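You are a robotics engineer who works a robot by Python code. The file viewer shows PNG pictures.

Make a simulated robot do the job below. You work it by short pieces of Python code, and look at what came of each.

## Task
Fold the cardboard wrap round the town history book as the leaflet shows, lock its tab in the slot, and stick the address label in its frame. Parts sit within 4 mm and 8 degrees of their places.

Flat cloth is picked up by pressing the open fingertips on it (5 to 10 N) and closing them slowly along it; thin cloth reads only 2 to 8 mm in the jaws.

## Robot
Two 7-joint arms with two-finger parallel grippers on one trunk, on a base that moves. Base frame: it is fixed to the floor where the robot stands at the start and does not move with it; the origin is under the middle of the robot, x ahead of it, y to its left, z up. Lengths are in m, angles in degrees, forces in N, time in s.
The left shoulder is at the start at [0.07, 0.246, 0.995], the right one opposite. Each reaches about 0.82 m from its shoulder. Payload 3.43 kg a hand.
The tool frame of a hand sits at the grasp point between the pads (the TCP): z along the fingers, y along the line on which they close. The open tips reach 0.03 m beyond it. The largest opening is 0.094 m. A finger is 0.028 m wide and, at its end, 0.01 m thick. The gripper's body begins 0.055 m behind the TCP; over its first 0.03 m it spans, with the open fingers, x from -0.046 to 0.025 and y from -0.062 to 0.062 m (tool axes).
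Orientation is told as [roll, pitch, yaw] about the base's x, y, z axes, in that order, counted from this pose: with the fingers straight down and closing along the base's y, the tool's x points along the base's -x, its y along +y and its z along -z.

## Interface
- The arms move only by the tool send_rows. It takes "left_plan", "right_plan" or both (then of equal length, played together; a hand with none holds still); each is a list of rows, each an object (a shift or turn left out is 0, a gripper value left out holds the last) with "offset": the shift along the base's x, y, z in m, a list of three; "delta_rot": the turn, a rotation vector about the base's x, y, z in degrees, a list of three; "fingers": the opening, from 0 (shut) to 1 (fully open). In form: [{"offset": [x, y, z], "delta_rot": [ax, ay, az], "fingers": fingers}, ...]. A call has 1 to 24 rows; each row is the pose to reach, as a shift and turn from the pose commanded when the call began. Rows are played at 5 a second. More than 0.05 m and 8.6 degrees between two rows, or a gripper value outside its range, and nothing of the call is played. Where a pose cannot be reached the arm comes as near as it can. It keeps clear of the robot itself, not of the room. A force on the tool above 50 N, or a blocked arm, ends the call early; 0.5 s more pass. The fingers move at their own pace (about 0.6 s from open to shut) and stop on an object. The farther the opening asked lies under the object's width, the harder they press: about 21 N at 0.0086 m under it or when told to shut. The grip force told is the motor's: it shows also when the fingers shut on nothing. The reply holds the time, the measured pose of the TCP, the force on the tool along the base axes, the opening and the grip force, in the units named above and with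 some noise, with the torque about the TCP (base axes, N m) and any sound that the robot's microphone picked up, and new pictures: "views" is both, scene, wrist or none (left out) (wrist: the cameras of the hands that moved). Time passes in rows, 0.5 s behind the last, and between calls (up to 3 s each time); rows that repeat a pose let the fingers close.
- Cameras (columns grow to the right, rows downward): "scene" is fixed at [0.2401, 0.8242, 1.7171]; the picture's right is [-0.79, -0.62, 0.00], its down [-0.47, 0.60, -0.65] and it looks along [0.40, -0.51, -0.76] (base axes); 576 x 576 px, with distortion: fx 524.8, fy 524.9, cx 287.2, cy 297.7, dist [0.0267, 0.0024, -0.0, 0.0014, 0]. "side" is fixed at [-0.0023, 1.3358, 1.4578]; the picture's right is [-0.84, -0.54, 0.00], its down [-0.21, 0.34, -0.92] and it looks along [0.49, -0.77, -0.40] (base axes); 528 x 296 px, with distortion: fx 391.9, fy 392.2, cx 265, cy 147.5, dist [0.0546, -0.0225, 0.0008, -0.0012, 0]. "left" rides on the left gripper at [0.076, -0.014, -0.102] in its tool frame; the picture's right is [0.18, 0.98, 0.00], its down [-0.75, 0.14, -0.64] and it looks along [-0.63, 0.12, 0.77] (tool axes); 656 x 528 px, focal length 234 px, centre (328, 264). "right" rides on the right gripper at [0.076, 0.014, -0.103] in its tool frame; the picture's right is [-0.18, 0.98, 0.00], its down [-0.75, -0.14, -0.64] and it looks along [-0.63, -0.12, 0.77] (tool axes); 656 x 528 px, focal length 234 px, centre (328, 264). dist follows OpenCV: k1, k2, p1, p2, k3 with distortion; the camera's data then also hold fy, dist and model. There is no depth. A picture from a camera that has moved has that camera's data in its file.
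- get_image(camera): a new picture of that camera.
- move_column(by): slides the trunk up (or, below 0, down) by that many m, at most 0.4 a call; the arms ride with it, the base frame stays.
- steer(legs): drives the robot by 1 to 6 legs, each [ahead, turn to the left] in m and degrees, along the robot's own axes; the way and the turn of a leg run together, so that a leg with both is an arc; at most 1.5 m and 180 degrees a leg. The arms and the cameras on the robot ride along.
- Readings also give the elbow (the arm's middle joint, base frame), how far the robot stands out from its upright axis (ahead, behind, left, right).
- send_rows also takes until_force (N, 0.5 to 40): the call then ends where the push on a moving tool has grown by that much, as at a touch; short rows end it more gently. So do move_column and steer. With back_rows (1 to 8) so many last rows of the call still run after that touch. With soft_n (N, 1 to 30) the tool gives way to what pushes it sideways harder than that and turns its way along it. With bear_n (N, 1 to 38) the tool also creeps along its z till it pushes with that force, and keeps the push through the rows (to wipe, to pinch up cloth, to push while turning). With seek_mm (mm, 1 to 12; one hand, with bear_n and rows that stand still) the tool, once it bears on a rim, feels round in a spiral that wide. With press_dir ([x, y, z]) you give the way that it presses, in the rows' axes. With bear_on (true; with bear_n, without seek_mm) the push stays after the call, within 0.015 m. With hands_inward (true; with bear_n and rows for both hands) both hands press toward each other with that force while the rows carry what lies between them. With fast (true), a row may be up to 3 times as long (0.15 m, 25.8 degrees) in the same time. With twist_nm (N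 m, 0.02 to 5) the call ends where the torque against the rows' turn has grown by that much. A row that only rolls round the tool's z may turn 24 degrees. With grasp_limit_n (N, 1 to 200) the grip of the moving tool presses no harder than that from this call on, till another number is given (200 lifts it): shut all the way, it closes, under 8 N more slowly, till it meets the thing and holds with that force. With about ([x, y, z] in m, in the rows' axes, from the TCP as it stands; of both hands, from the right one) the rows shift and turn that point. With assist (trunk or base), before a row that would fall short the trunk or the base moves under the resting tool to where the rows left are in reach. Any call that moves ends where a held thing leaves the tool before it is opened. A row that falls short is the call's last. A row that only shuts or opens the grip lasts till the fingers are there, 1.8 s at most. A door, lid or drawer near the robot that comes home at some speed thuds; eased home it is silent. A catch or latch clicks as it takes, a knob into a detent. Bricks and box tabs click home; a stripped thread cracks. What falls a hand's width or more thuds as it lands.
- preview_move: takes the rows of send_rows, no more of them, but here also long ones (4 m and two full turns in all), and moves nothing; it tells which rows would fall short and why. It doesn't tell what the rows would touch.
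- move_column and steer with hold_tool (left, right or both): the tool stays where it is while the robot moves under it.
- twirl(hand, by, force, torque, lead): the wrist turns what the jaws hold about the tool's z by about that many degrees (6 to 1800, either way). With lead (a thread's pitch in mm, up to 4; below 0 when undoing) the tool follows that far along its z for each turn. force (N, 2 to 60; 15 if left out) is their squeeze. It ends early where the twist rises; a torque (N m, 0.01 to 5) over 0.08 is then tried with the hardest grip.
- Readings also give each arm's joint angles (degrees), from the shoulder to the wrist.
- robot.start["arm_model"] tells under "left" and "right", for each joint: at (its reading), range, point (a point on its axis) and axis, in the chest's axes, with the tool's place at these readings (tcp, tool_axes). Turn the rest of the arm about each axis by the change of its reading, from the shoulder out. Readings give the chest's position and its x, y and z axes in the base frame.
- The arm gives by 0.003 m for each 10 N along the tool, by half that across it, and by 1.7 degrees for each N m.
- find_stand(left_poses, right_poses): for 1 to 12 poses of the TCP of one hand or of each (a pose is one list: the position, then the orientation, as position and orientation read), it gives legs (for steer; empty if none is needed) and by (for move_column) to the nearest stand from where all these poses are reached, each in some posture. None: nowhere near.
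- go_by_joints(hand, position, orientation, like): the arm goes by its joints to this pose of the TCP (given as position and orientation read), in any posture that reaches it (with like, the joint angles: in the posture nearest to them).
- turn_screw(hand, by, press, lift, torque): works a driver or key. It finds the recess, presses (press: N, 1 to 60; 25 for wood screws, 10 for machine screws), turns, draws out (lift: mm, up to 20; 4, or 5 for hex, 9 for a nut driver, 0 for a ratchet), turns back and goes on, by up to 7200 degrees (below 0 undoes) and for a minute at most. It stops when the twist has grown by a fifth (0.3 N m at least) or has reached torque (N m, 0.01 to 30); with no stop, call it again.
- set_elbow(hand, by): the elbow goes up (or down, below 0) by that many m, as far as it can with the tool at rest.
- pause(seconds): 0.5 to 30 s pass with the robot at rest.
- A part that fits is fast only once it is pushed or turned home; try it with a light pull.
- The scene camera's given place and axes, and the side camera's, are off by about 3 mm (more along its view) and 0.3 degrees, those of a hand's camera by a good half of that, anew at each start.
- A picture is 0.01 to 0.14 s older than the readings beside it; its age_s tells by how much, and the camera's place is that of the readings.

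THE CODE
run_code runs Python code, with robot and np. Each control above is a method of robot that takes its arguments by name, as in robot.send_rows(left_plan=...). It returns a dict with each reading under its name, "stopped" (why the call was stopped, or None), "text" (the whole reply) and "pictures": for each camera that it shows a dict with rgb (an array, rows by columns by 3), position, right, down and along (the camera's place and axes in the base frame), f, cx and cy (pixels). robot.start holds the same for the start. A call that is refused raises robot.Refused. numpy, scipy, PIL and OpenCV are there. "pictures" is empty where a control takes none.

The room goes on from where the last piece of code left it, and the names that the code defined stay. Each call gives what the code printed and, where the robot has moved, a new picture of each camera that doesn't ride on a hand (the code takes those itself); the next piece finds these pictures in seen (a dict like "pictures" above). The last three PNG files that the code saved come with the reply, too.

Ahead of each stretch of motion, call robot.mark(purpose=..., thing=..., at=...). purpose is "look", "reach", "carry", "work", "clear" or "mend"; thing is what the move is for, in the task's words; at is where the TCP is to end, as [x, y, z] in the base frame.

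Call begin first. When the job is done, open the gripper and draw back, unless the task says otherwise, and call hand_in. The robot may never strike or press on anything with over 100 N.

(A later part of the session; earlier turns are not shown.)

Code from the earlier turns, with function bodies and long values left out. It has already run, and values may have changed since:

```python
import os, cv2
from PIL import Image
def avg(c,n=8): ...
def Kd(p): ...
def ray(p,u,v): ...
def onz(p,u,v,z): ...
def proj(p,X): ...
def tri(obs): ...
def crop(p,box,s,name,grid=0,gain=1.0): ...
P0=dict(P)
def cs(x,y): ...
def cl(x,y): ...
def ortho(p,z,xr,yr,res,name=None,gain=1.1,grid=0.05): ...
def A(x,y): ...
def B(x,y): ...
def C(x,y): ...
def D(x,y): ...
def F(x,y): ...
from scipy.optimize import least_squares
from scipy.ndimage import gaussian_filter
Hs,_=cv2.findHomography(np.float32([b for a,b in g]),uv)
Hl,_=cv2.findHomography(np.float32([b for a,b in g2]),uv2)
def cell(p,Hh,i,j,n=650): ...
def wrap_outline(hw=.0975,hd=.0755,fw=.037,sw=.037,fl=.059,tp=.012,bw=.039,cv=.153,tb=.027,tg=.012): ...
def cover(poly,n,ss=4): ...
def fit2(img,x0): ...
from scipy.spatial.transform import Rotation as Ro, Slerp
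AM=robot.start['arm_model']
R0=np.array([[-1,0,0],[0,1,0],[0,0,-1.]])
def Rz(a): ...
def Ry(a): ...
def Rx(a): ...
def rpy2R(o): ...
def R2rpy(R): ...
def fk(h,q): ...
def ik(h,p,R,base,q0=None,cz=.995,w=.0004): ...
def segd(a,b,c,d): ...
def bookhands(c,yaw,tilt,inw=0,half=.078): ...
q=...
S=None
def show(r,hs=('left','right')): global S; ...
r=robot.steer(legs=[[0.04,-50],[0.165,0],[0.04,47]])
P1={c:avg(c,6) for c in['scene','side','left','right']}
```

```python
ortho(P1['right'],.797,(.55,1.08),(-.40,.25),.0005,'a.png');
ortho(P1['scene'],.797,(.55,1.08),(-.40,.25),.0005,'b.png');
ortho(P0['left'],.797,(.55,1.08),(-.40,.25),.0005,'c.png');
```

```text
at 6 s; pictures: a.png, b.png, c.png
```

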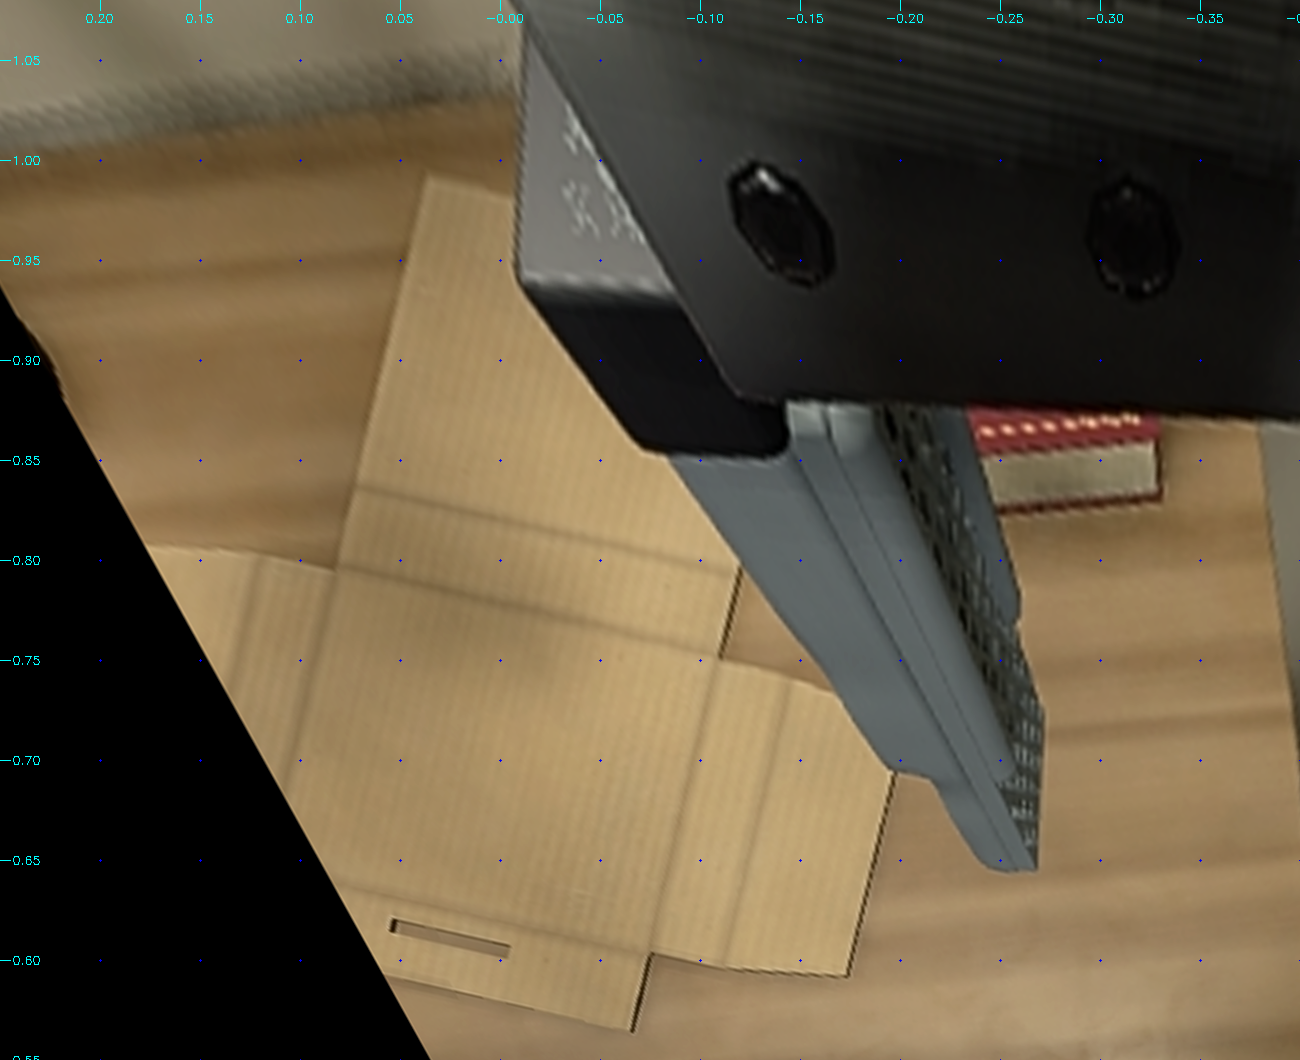

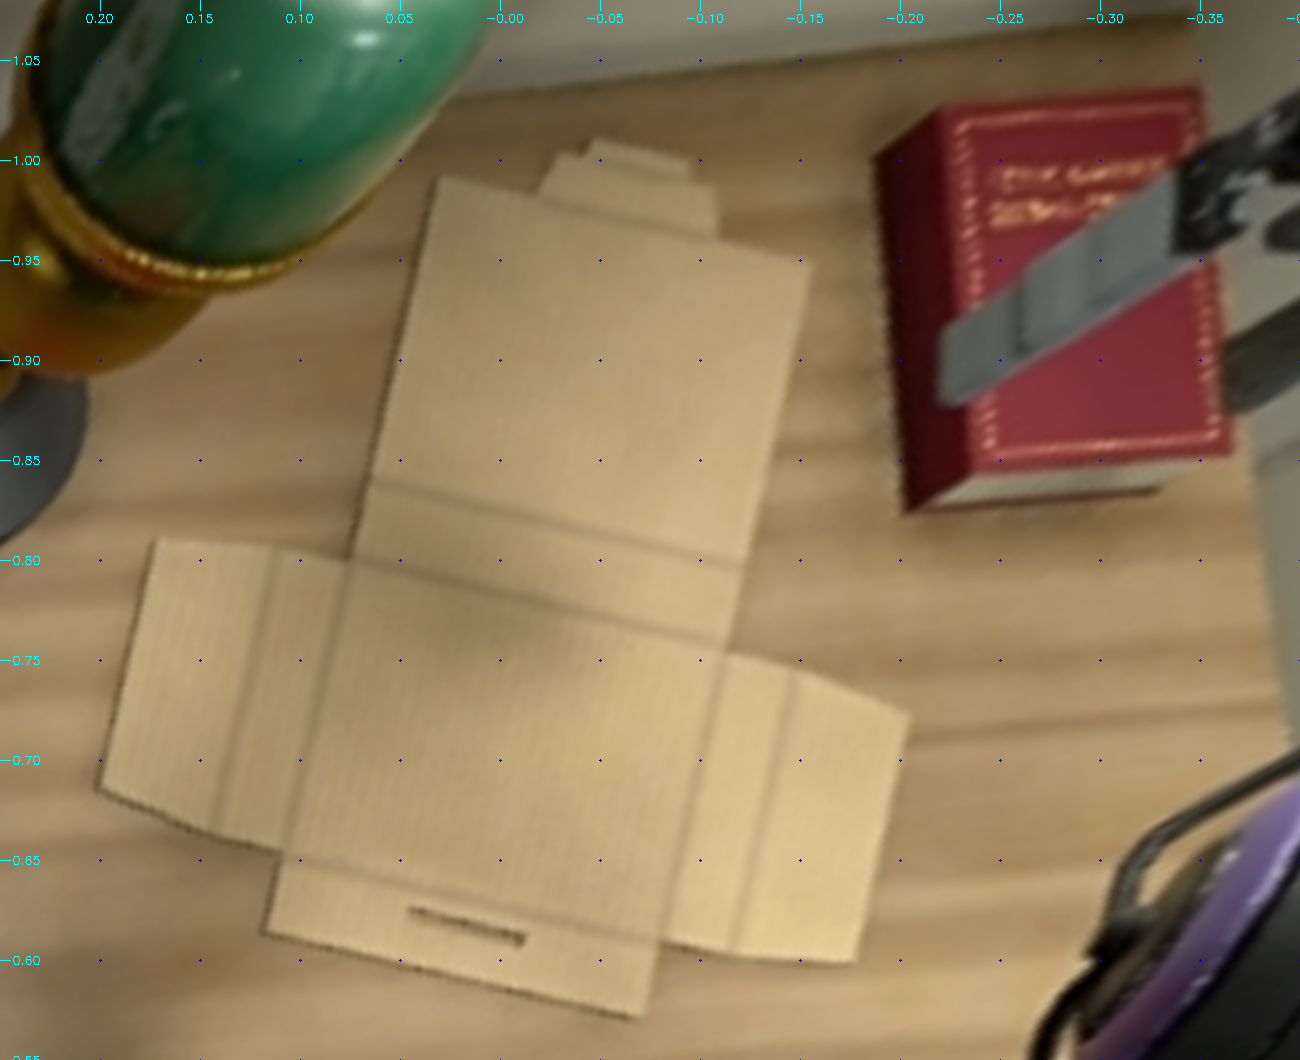

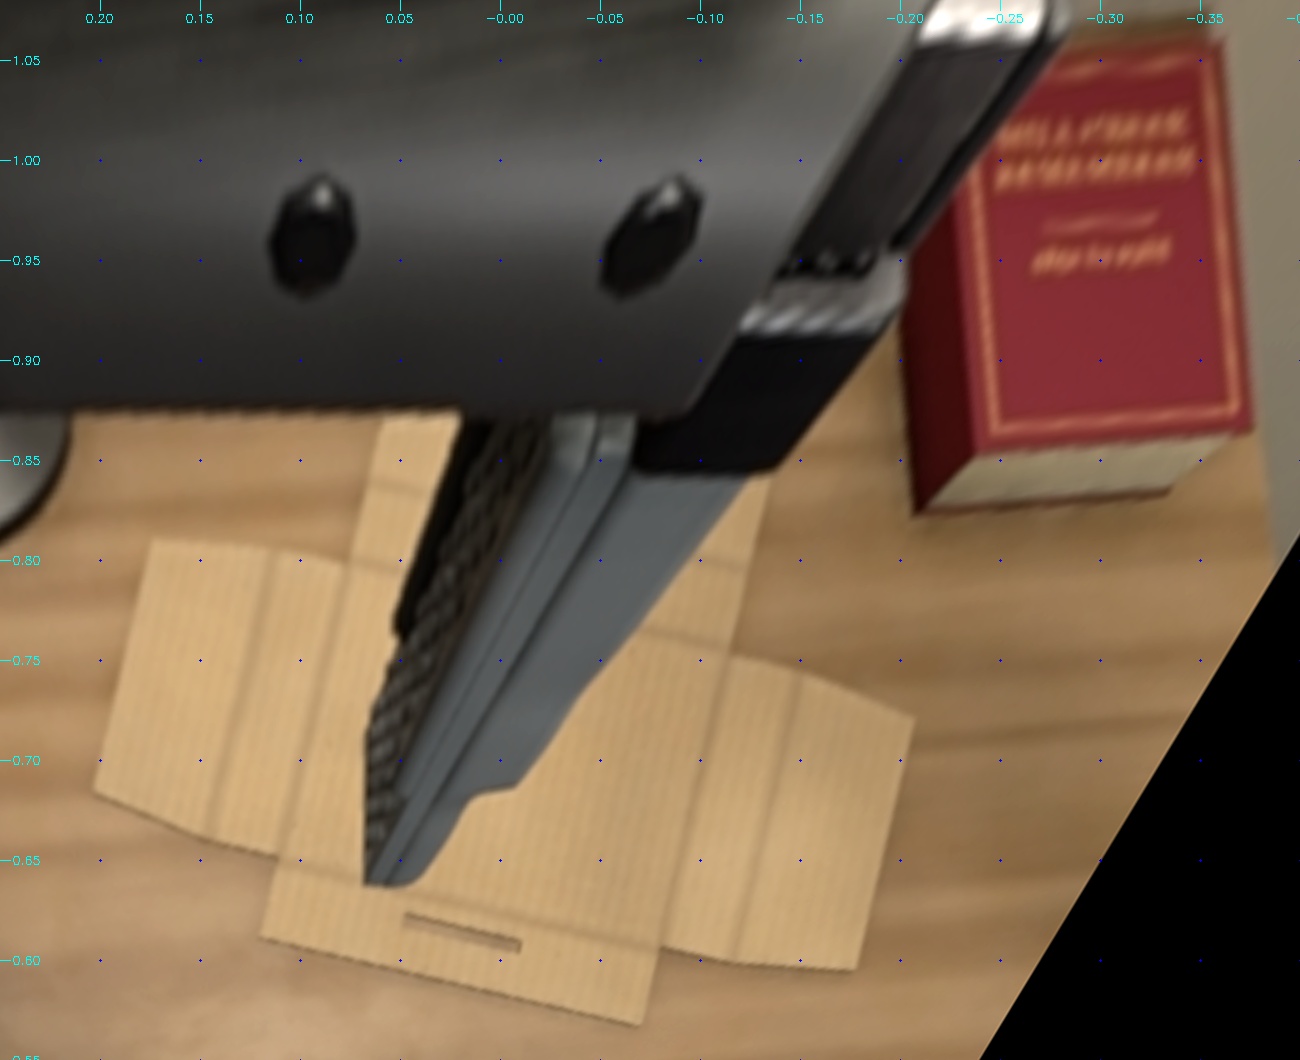

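```python
def corr(p,d):
    q=dict(p); M=np.array([p['right'],p['down'],p['along']]).T
    q['position']=p['position']+M@d[:3]; M2=M@Ro.from_rotvec(d[3:]).as_matrix()
    q['right'],q['down'],q['along']=M2.T; return q
def o2px(p,x,y): return proj(p,[1.08-y*.0005,.25-x*.0005,.797])[0]
OB={('left',1):dict(ffL=(255,941),bFL=(273,861),wLf=(87,795),wLb=(146,546),bBL=(344,570),bBR=(721,659),wRb=(908,722),cL=(434,177),kL=(364,486),kR=(741,575),sLb=(399,917),sRb=(516,945),sRf=(513,958),sLf=(396,930),tL=(536,199),tR=(718,241),t2L=(555,155),t2R=(715,190),gL=(591,140),gR=(694,163),Bnl0=(907,519),Bnl1=(939,488),Bnr1=(1217,465),Bnr0=(1163,496)),
('right',1):dict(ffR=(633,1031),bFR=(653,953),wRf=(849,976),bBL=(336,570),bBR=(721,659),cL=(427,175),kL=(355,487),sLb=(393,918),sRb=(511,945),sRf=(508,959),sLf=(390,932),Bnr0=(1162,498)),
('scene',1):dict(ffL=(265,932),ffR=(644,1017),bFL=(282,851),bFR=(662,941),wLf=(99,787),wLb=(156,538),wRf=(855,963),wRb=(911,714),bBL=(352,561),bBR=(726,652),cL=(440,176),cR=(813,263),tL=(539,196),tR=(719,240),Bnl0=(904,515),Bnl1=(974,471),Bnr1=(1235,454),Bfr1=(1200,86),Bfl1=(941,106),Bfl0=(874,158)),
('left',0):dict(ffL=(261,937),ffR=(641,1025),bFL=(279,857),bFR=(661,946),wLf=(94,790),wLb=(152,538),wRf=(856,970),wRb=(915,717),bBL=(348,563),bBR=(729,654),Bnl0=(913,516),Bnl1=(977,453),Bnr1=(1254,431),Bnr0=(1170,493),Bfr1=(1224,41))}
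PP={0:P0,1:P1}
names='cx cy yaw z hw hd fw sw fl tp bw cv tw tw2 tb gw tg slw sl0 sl1 bx by byaw bl bwid bh'.split()
x0=np.array([.703,0,-13,.797,.0975,.0755,.04,.037,.059,.012,.04,.157,.046,.041,.025,.026,.011,.03,.012,.019,.917,-.26,6,.177,.127,.03])
def mpts(x):
    v=dict(zip(names,x)); g=type('g',(),v); D={}
    for s,n in((1,'L'),(-1,'R')):
        D.update({'ff'+n:(-g.hd-g.fw,s*g.hw),'bF'+n:(-g.hd,s*g.hw),'bB'+n:(g.hd,s*g.hw),'w'+n+'f':(-g.hd+g.tp,s*(g.hw+g.sw+g.fl)),'w'+n+'b':(g.hd-g.tp,s*(g.hw+g.sw+g.fl)),'k'+n:(g.hd+g.bw,s*g.hw),'c'+n:(g.hd+g.bw+g.cv,s*g.hw),'t'+n:(g.hd+g.bw+g.cv,s*g.tw),'t2'+n:(g.hd+g.bw+g.cv+g.tb,s*g.tw2),'g'+n:(g.hd+g.bw+g.cv+g.tb+g.tg,s*g.gw),'s'+n+'b':(-g.hd-g.sl0,s*g.slw),'s'+n+'f':(-g.hd-g.sl1,s*g.slw)})
    D={k:Rz(g.yaw)@[a,b,0]+[g.cx,g.cy,g.z] for k,(a,b) in D.items()}
    for a,an in((-1,'n'),(1,'f')):
        for b,bn in((1,'l'),(-1,'r')):
            for c in(0,1): D[f'B{an}{bn}{c}']=Rz(g.byaw)@[a*g.bl/2,b*g.bwid/2,0]+[g.bx,g.by,g.z-.002+c*g.bh]
    return D
cams=['scene','left','right']; keys=list(OB)
def res(y):
    D=mpts(y[:26]); out=[]
    for i,(c,k) in enumerate(keys):
        d=y[26+6*cams.index(c):32+6*cams.index(c)]+y[44+6*i:50+6*i]; p=corr(PP[k][c],d)
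        for n,xy in OB[(c,k)].items(): out+=list((proj(p,D[n])[0]-o2px(PP[k][c],*xy))/.4)
        out+=list(y[44+6*i:50+6*i]/np.array([.0005]*3+[.001]*3))
    for i,c in enumerate(cams):
        s=1 if c=='scene' else .6; out+=list(y[26+6*i:32+6*i]/(s*np.array([.003,.003,.005,.005,.005,.005])))
    return np.array(out)
sol=least_squares(res,np.r_[x0,np.zeros(18+24)],x_scale='jac',loss='soft_l1')
sd=np.sqrt(np.diag(np.linalg.inv(sol.jac.T@sol.jac)))
for n,v,s in zip(names,sol.x,sd): print(n,round(v,4),round(s,4))
CC={c:sol.x[26+6*i:32+6*i] for i,c in enumerate(cams)}; print({c:v.round(4) for c,v in CC.items()},np.sqrt(np.mean(sol.fun**2)))
G=type('g',(),dict(zip(names,sol.x)))
```

```text
cx 0.6992 0.002
cy -0.002 0.0028
yaw -13.1537 0.1199
z 0.8021 0.0024
hw 0.0965 0.0003
hd 0.0741 0.0003
fw 0.0403 0.0004
sw 0.0488 23170.475
fl 0.048 23170.475
tp 0.0104 0.0003
bw 0.042 0.0006
cv 0.1571 0.0009
tw 0.0463 0.0008
tw2 0.0404 0.0007
tb 0.0244 0.0011
gw 0.0261 0.001
tg 0.011 0.0014
slw 0.0297 0.0002
sl0 0.0128 0.0004
sl1 0.0196 0.0004
bx 0.9135 0.0025
by -0.2609 0.0032
byaw 4.8299 0.2322
bl 0.1782 0.0011
bwid 0.1273 0.0007
bh 0.0293 0.0005
{'scene': array([ 0.0018,  0.0022, -0.0015,  0.0025,  0.0016,  0.0015]), 'left': array([-0.0027,  0.0001, -0.0008,  0.001 ,  0.0013, -0.0007]), 'right': array([ 0.0028,  0.0003,  0.0008, -0.0023, -0.0042,  0.0004])} 0.604994719926109
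at 6 s; pictures: none, as the robot has not moved
```

```python
ZT=.800
def meas(h,r=None):
    r=r or S; return np.array(r[h+'_position'],float),rpy2R(r[h+'_orientation'])
CMD={h:meas(h) for h in('left','right')}
def rows_of(h,poses):
    p0,Ra=CMD[h]; out=[]
    for p,R,f in poses:
        d={'offset':[float(v) for v in np.array(p)-p0],'delta_rot':[float(v) for v in Ro.from_matrix(R@Ra.T).as_rotvec(degrees=True)]}
        if f is not None: d['fingers']=float(f)
        out.append(d)
    return out
from scipy.interpolate import PchipInterpolator
def path(h,wps,n,ease=.5,ts=None,start=None):
    """smooth path through waypoints (p,R,f), n rows"""
    st=start or CMD[h]
    ps=[st[0]]+[np.array(w[0],float) for w in wps]; Rs=[st[1]]+[w[1] for w in wps]
    if ts is None:
        d=[max(np.linalg.norm(ps[i+1]-ps[i])/.05,np.degrees(Ro.from_matrix(Rs[i+1]@Rs[i].T).magnitude())/8.6,1e-3) for i in range(len(wps))]
        ts=np.cumsum(d)/np.sum(d)
    T=np.r_[0,ts]; u=np.arange(1,n+1)/n; u=(1-ease)*u+ease*(3*u*u-2*u**3); u=np.clip(u,0,T[-1])
    pi=PchipInterpolator(T,np.array(ps)); sl=Slerp(T,Ro.from_matrix(Rs))
    return [(pi(t),sl(t).as_matrix(),wps[min(len(wps)-1,max(0,np.searchsorted(T,t)-1))][2]) for t in u]
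def prev(left=None,right=None):
    kw={h+'_plan':rows_of(h,v) for h,v in(('left',left),('right',right)) if v}
    print('preview:',robot.preview_move(**kw)['text'])
def go(left=None,right=None,quiet=False,**kw):
    pl={h:v for h,v in(('left',left),('right',right)) if v}
    r=robot.send_rows(**{h+'_plan':rows_of(h,v) for h,v in pl.items()},**kw)
    global S; S=r
    for h,v in pl.items():
        m=meas(h,r)
        if r['stopped'] or 'bear_n' in kw or 'soft_n' in kw or np.linalg.norm(m[0]-v[-1][0])>.006: CMD[h]=m
        else: CMD[h]=(np.array(v[-1][0]),v[-1][1])
    if not quiet: show(r,list(pl))
    return r
def snap(cs=('left','right'),n=4):
    out={}
    for c in cs:
        p=avg(c,n); out[c]=corr(p,CC[c]) if c in CC else p
    return out
def bookpose(c,yaw,half,f=.15,tilt=33):
    c=np.array(c)+Rz(yaw)@[.006,0,0]
    return {h:(p,R,f) for h,(p,R) in bookhands(c,yaw,tilt,0,half).items()}
bk=bookpose([G.bx,G.by,ZT+.055],G.byaw,.0637+.014+.012)
L=path('left',[bk['left']],18); Rr=path('right',[bk['right']],18)
prev(L,Rr)
```

```text
preview: every row is in reach
at 6 s; pictures: scene, side
```

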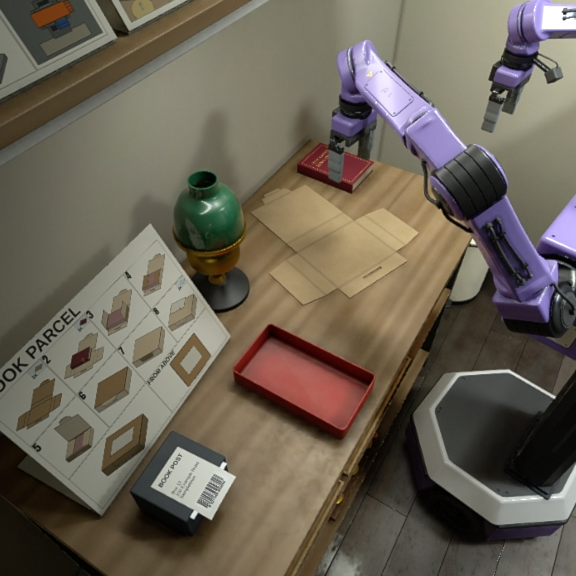

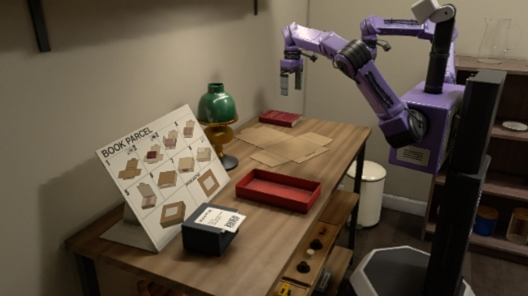

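```python
WC=np.array([G.cx,G.cy,ZT]); WY=G.yaw
def W(b,a,z=0): return WC+Rz(WY)@[b,a,z]
seq=[bk,bookpose([G.bx,G.by,ZT+.013],G.byaw,.0777),bookpose([G.bx,G.by,ZT+.04],G.byaw,.0777),bookpose([.80,-.13,ZT+.05],42,.0777),bookpose(W(.005,0,.04),WY+90,.0777),bookpose(W(.005,0,.015),WY+90,.0777)]
t=robot.preview_move(left_plan=rows_of('left',[s['left'] for s in seq]),right_plan=rows_of('right',[s['right'] for s in seq]))['text']; print(t)
if 'every row' in t:
    robot.mark(purpose='reach',thing='town history book',at=list(map(float,bk['right'][0])))
    go(L,Rr)
    P2=snap(); Image.fromarray(P2['left']['rgb']).save('a.png'); Image.fromarray(P2['right']['rgb']).save('b.png')
```

```text
every row is in reach
t 10.5 stopped: None base [0.1752, -0.1655, -2.5] chest z 0.993
left [0.8943, -0.1738, 0.8823] [33.0, 0.1, -85.3] F [-0.7, -0.1, -0.1] M [0.0, 0.01, 0.03] gap 0.0139 0.1 q [112.3, -5.9, 49.2, 45.8, -52.3, -67.9, -15.5]
right [0.9117, -0.3525, 0.8793] [-32.7, 0.2, 94.7] F [-0.1, -0.2, 0.4] M [0.03, 0.0, 0.0] gap 0.014 0.1 q [102.2, 22.7, 75.2, 57.6, -72.4, -69.0, -40.2]
  > left joints allow a turn about the tool's z of: [160.0, -200.0]
  > right joints allow a turn about the tool's z of: [220.0, -130.0]
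at 10 s; pictures: scene, side, a.png, b.png
```

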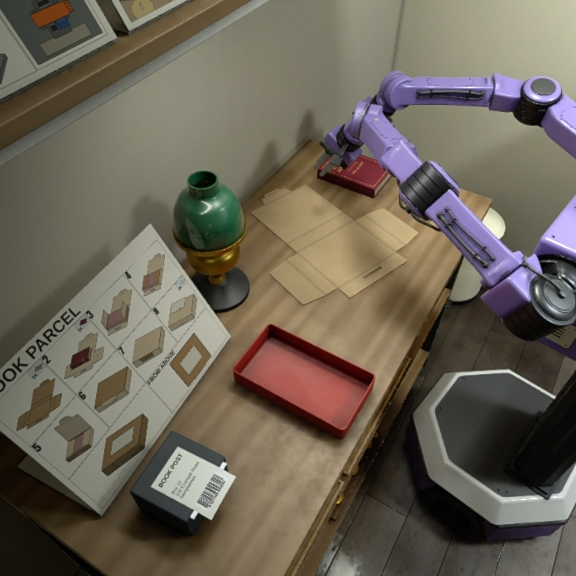

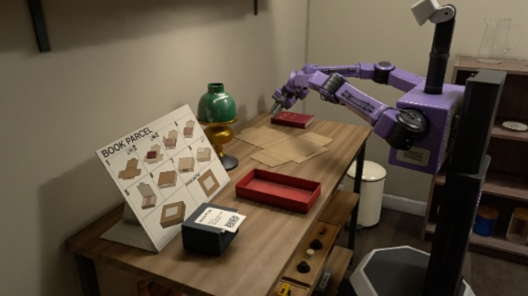

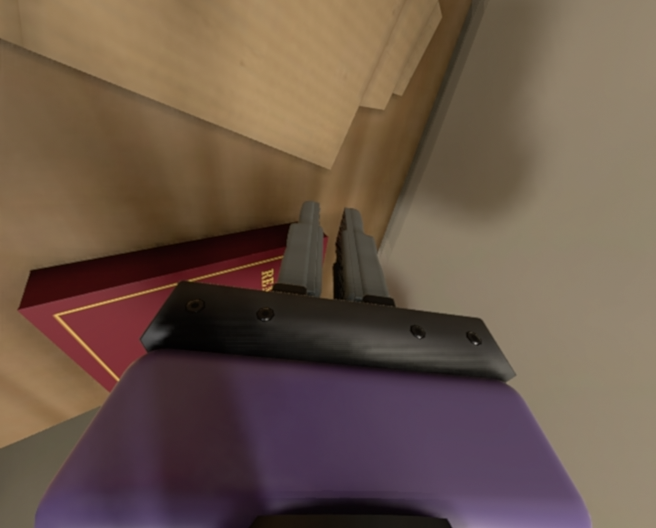

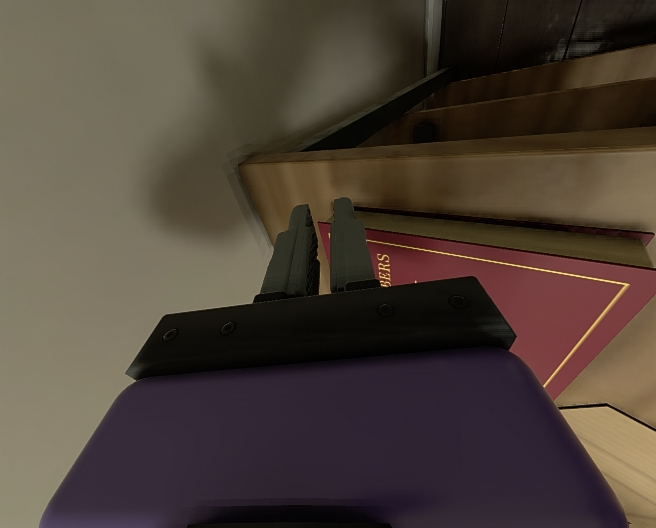

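```python
def overlay(p,polys,name,s=2,box=None,gain=1.2,col=(0,255,0)):
    box=box or (0,0,p['rgb'].shape[1],p['rgb'].shape[0])
    a=crop(p,box,s,name,20 if s>2 else 50,gain)
    for poly in polys:
        poly=np.array(poly,float)
        if len(poly)>1: poly=np.vstack([np.linspace(poly[i],poly[i+1],12) for i in range(len(poly)-1)])
        ok=(poly-p['position'])@p['along']>.02
        uv=(proj(p,poly)-box[:2]+.5)*s
        for q in uv[ok]:
            if abs(q).max()<1e4: cv2.circle(a,(int(round(q[0])),int(round(q[1]))),1 if len(poly)>1 else 3,col,-1)
    Image.fromarray(a).save(name)
D=mpts(sol.x[:26])
pl=[[D[k] for k in ks.split()] for ks in['Bnl1 Bnr1 Bfr1 Bfl1 Bnl1','Bnl1 Bnl0 Bfl0 Bfl1','Bnr1 Bnr0 Bfr0 Bfr1','bBR kR cR tR t2R gR gL t2L tL cL','kR kL','wRf wRb bBR']]
overlay(P2['left'],pl,'a.png',3,(0,0,460,400)); overlay(P2['right'],pl,'b.png',3,(220,130,656,500),1.6)
```

```text
at 10 s; pictures: a.png, b.png
```

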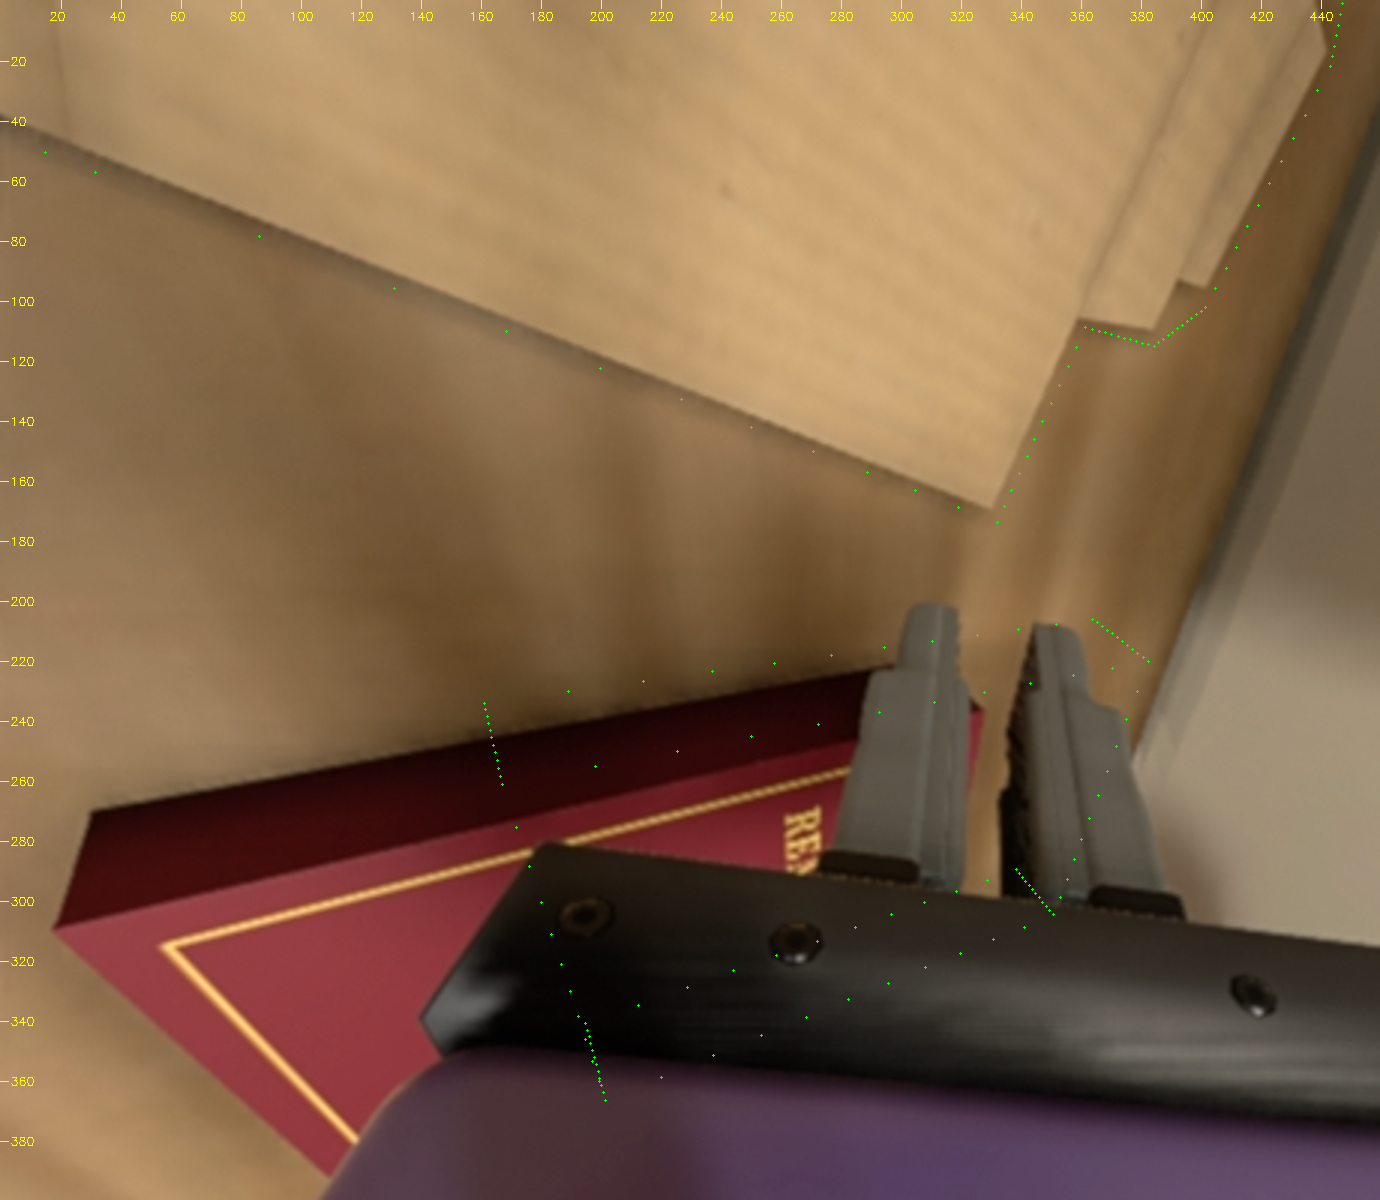

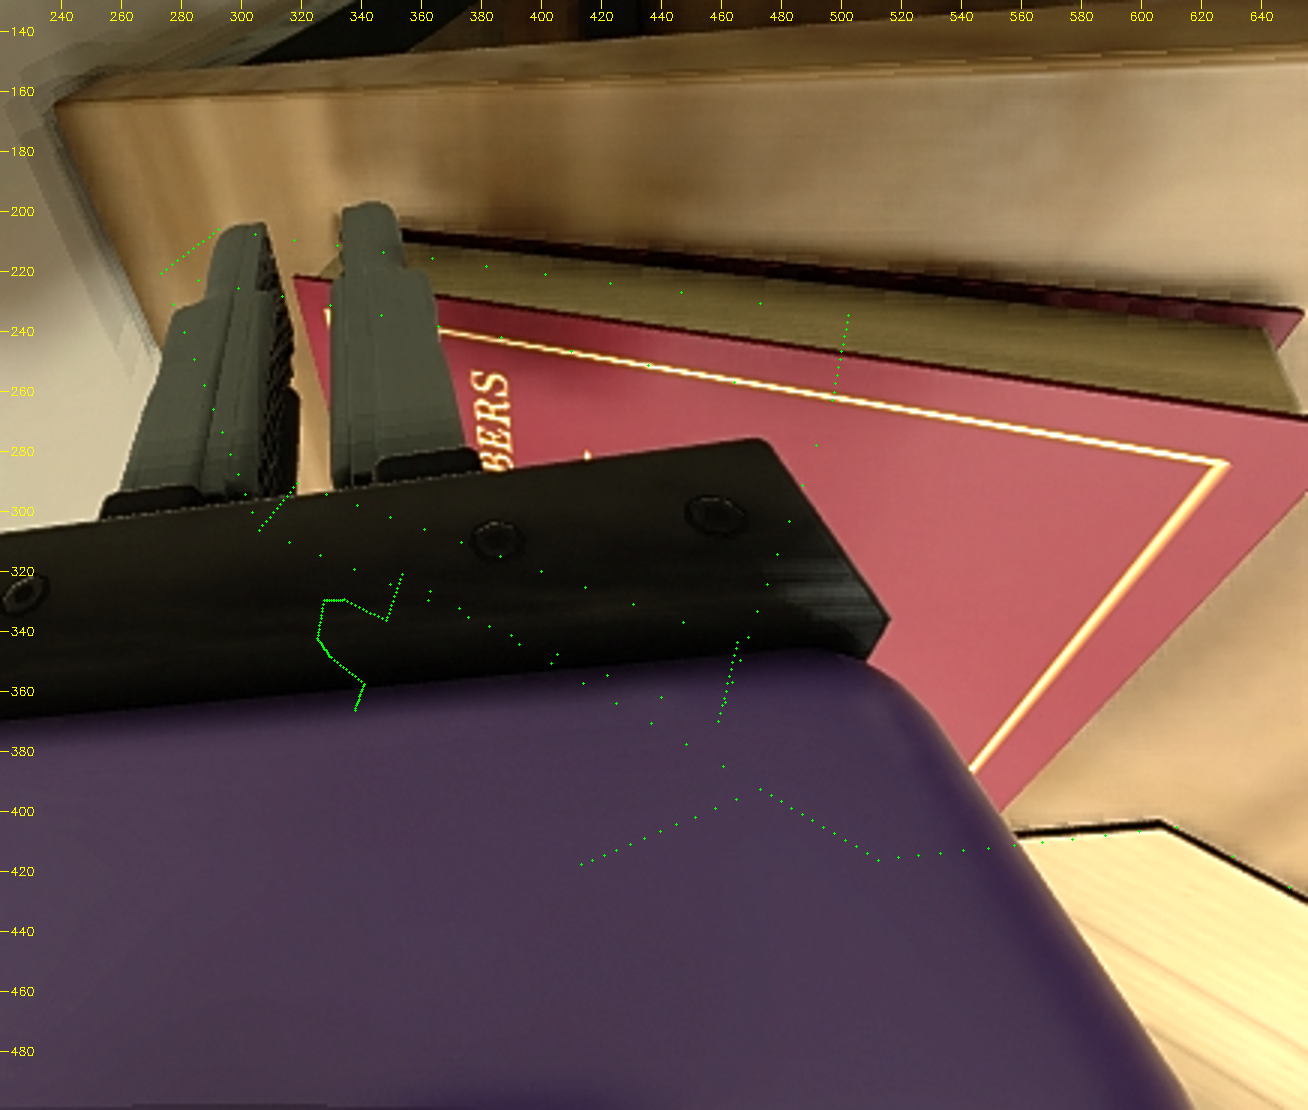

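```python
P2raw={c:avg(c,6) for c in['scene','left','right']}
PP[2]=P2raw
OBP={k:{n:o2px(PP[k[1]][k[0]],*xy) for n,xy in v.items()} for k,v in OB.items()}
f3=lambda x,y,x0=0,y0=0,s=3:np.array([x0+x/s-.5,y0+y/s-.5])
OBP[('left',2)]=dict(cR=f3(991,508),tR=f3(1077,318),t2R=f3(1153,329),gR=f3(1206,287),gL=f3(1328,47),Cnl0=f3(90,812),Cnl1=f3(54,929),Cfl1=f3(984,711))
OBP[('right',2)]=dict(wRb=f3(1160,824,220,130),Cfr1=f3(293,277,220,130),Cnr0=f3(1305,314,220,130))
crop(P2raw['scene'],(300,130,420,220),10,'a.png',10,1.3)
def bundle(init):
    keys=list(OBP); nk=len(keys)
    def res(y):
        D=mpts(y[:26]); x2=y[:26].copy(); x2[20:23]=y[44:47]; D.update({'C'+k[1:]:v for k,v in mpts(x2).items() if k[0]=='B'})
        out=[(y[7]-.037)/.001]
        for i,(c,k) in enumerate(keys):
            e=y[47+6*i:53+6*i]; p=corr(PP[k][c],y[26+6*cams.index(c):32+6*cams.index(c)]+e)
            for n,uv in OBP[(c,k)].items(): out+=list((proj(p,D[n])[0]-uv)/.45)
            out+=list(e/np.array([.0005]*3+[.001]*3))
        for i,c in enumerate(cams):
            s=1 if c=='scene' else .6; out+=list(y[26+6*i:32+6*i]/(s*np.array([.003,.003,.005,.005,.005,.005])))
        return np.array(out)
    s=least_squares(res,np.r_[init,np.zeros(6*nk)],x_scale='jac',loss='soft_l1')
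    sd=np.sqrt(np.diag(np.linalg.inv(s.jac.T@s.jac)))
    print({n:(round(v,4),round(e,4)) for n,v,e in zip(names,s.x.tolist(),sd.tolist())},'\nbook now',s.x[44:47].round(4),sd[44:47].round(4),'rms',np.sqrt(np.mean(s.fun**2)))
    print(s.x[26:44].reshape(3,6).round(4)); return s
sol2=bundle(np.r_[sol.x[:44],.85,-.26,5])
```

```text
{'cx': (0.6998, 0.0007), 'cy': (0.0003, 0.0007), 'yaw': (-13.0867, 0.1106), 'z': (0.8018, 0.0013), 'hw': (0.0965, 0.0003), 'hd': (0.0741, 0.0003), 'fw': (0.0404, 0.0004), 'sw': (0.037, 0.001), 'fl': (0.0598, 0.0011), 'tp': (0.0103, 0.0004), 'bw': (0.0419, 0.0006), 'cv': (0.1566, 0.0008), 'tw': (0.048, 0.0004), 'tw2': (0.0401, 0.0003), 'tb': (0.0251, 0.0006), 'gw': (0.0253, 0.0002), 'tg': (0.0107, 0.0006), 'slw': (0.0297, 0.0002), 'sl0': (0.0129, 0.0004), 'sl1': (0.0196, 0.0004), 'bx': (0.9141, 0.0009), 'by': (-0.2583, 0.0008), 'byaw': (4.727, 0.2413), 'bl': (0.1787, 0.0007), 'bwid': (0.1266, 0.0006), 'bh': (0.0295, 0.0003)} 
book now [ 0.8554 -0.2757  6.2266] [0.0008 0.0007 0.1817] rms 0.64908049803555
[[ 0.0009  0.0032 -0.0021  0.0022  0.001   0.001 ]
 [-0.001  -0.      0.     -0.0005  0.0023 -0.0003]
 [ 0.0046 -0.0001  0.0019 -0.0029 -0.0021  0.001 ]]
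at 10 s; pictures: a.png
```

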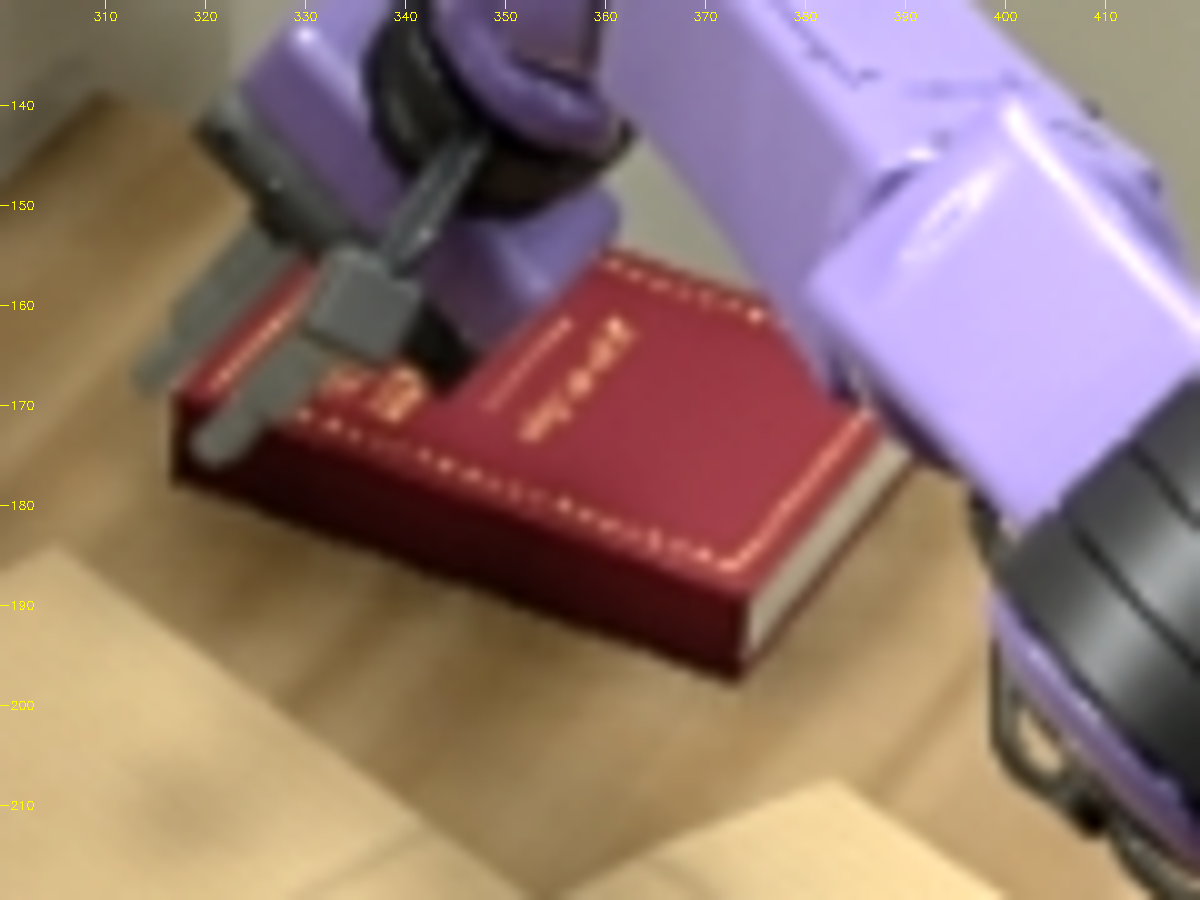

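```python
G=type('g',(),dict(zip(names,sol2.x))); CC={c:sol2.x[26+6*i:32+6*i] for i,c in enumerate(cams)}
WC=np.array([G.cx,G.cy,ZT]); WY=G.yaw
BX,BY,BYAW=sol2.x[44:47]
TILT=25;FG=.21
def bp(c,yaw,half=.0773):
    c=np.array(c)+Rz(yaw)@[.005,0,0]
    return {h:(p,R,FG) for h,(p,R) in bookhands(c,yaw,TILT,0,half).items()}
a1=bp([BX+.01,BY,ZT+.046],BYAW,.0873); a2=bp([BX,BY,ZT+.0125],BYAW,.082)
seq=[a1,a2,bp([BX,BY,ZT+.04],BYAW),bp([.77,-.13,ZT+.05],42),bp(W(.005,0,.04),WY+90),bp(W(.005,0,.015),WY+90)]
t=robot.preview_move(left_plan=rows_of('left',[s['left'] for s in seq]),right_plan=rows_of('right',[s['right'] for s in seq]))['text']; print(t)
if 'every row' in t:
    robot.mark(purpose='reach',thing='town history book',at=list(map(float,a2['right'][0])))
    go(path('left',[a1['left'],a2['left']],8),path('right',[a1['right'],a2['right']],8))
    P3=snap()
    def bookpolys(c,yaw):
        q=lambda a,b,z:np.array(c)+Rz(yaw)@[a*G.bl/2,b*G.bwid/2,z*G.bh]
        return [[q(-1,1,z),q(1,1,z),q(1,-1,z),q(-1,-1,z),q(-1,1,z)] for z in(0,1)]
    for c,n in(('left','a.png'),('right','b.png')): overlay(P3[c],bookpolys([BX,BY,ZT],BYAW),n,2,gain=1.5)
```

```text
every row is in reach
t 12.7 stopped: None base [0.1752, -0.1655, -2.5] chest z 0.9955
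left [0.8381, -0.196, 0.8406] [24.8, 0.0, -83.8] F [0.6, 0.2, -0.2] M [-0.03, 0.01, 0.0] gap 0.0196 0.0 q [113.4, -5.0, 50.1, 56.4, -49.2, -70.6, -7.0]
right [0.8557, -0.3607, 0.8404] [-25.0, 0.2, 96.2] F [0.1, 0.2, -0.2] M [0.01, -0.04, 0.0] gap 0.0199 0.0 q [101.9, 30.8, 73.8, 71.9, -70.6, -73.8, -34.9]
  > left joints allow a turn about the tool's z of: [170.0, -180.0]
  > right joints allow a turn about the tool's z of: [270.0, -140.0]
at 13 s; pictures: scene, side, a.png, b.png
```

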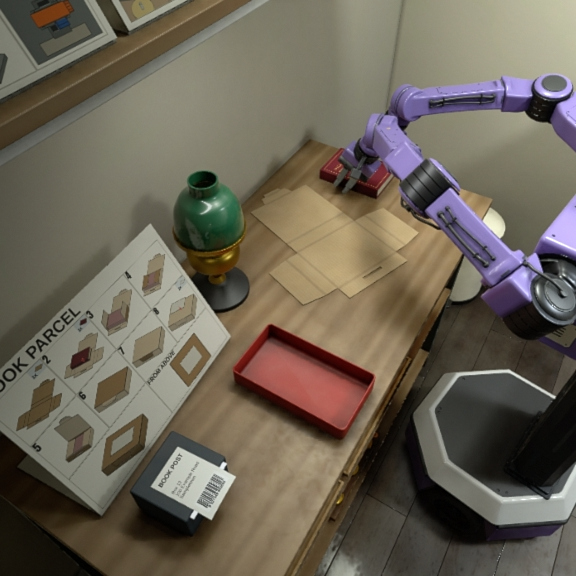

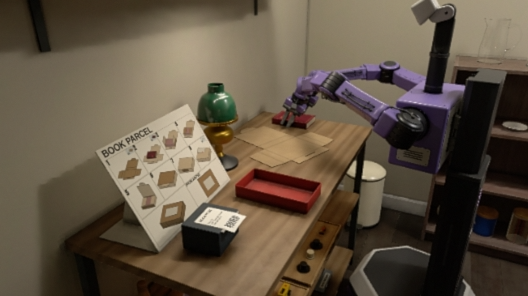

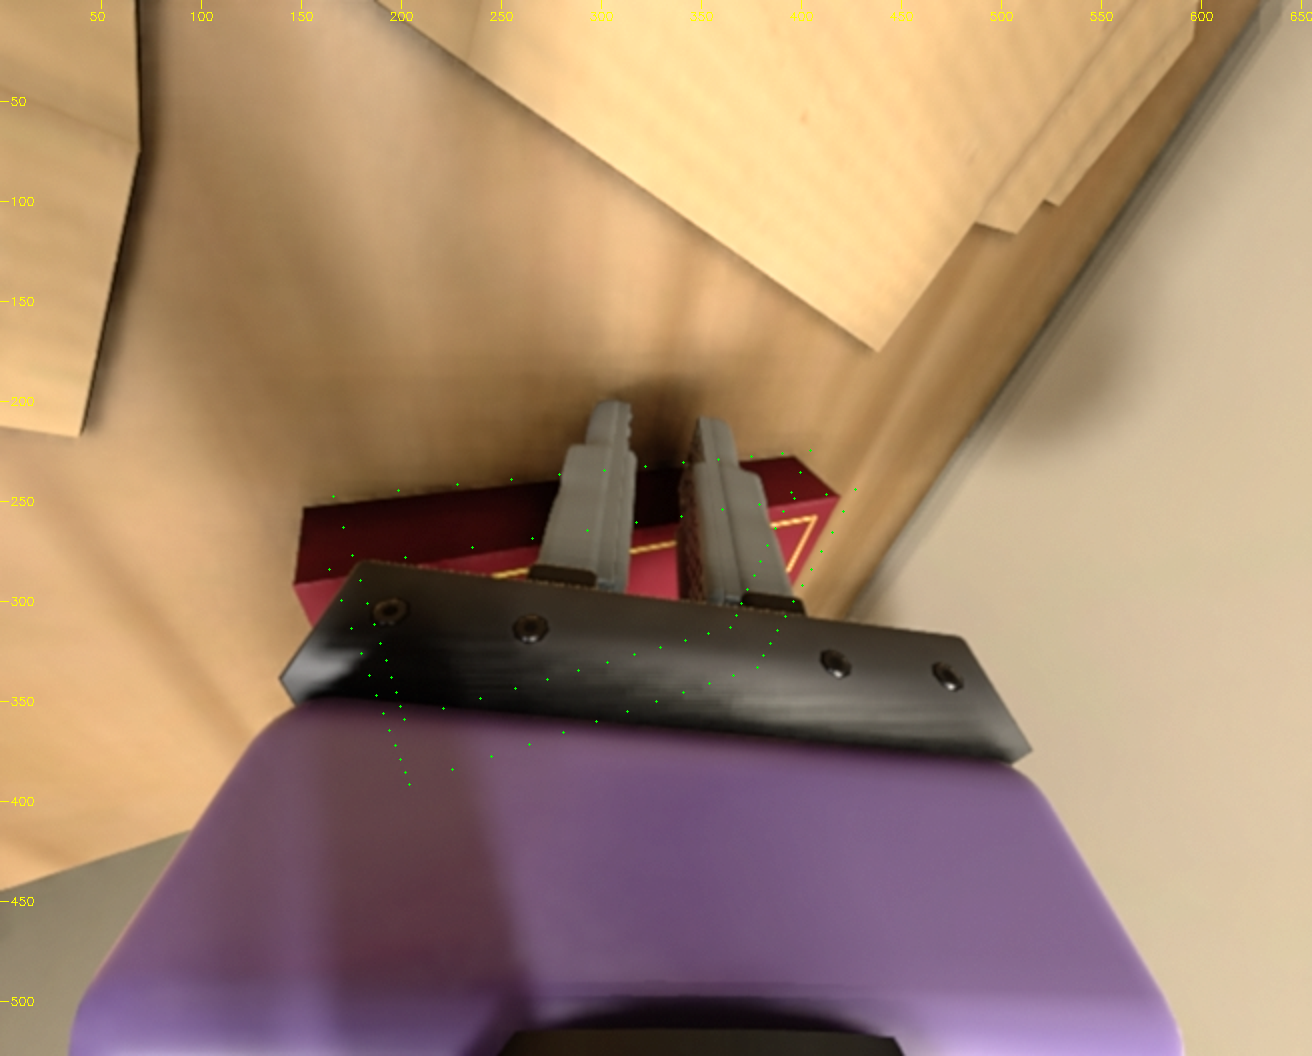

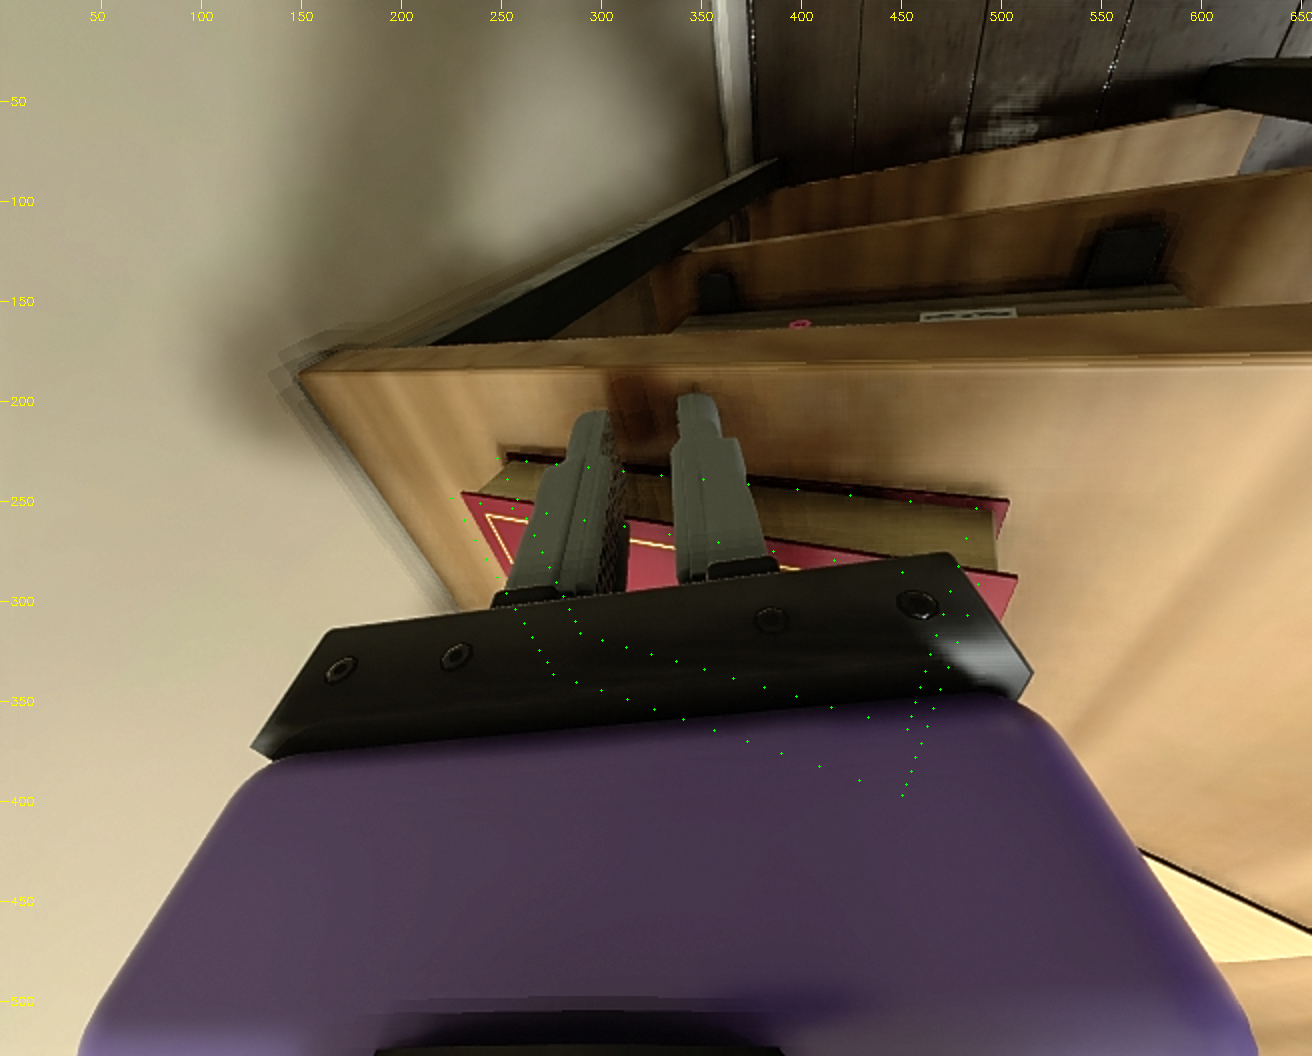

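```python
def bpt(x,a,b,z): return np.array([x[0],x[1],ZT])+Rz(x[2])@[a*G.bl/2,b*G.bwid/2,z*G.bh]
ob=[('left',(-1,1,0),(304,507)),('left',(-1,1,1),(294,584)),('left',(1,1,0),(796,456)),('left',(1,1,1),(840,496)),('right',(1,-1,0),(507,454)),('right',(1,-1,1),(461,492)),('right',(-1,-1,0),(1009,501)),('right',(-1,-1,1),(1018,576))]
s=least_squares(lambda x:np.concatenate([proj(P3[c],bpt(x,*k))[0]-f3(*uv,s=2) for c,k,uv in ob]),[BX,BY,BYAW],x_scale='jac'); print(s.x,s.fun.round(1))
crop(P3['left'],(240,180,420,320),7,'a.png',10,1.6); crop(P0['left'],(110,170,270,350),7,'b.png',10,1.6);
```

```text
[ 0.84855137 -0.27943673  6.57527095] [ 0.1  1.1  0.7  0.4 -0.6  0.2 -0.4  0.1 -0.1  0.1 -0.5  1.4  0.2 -0.2
  0.   1.6]
at 13 s; pictures: a.png, b.png
```

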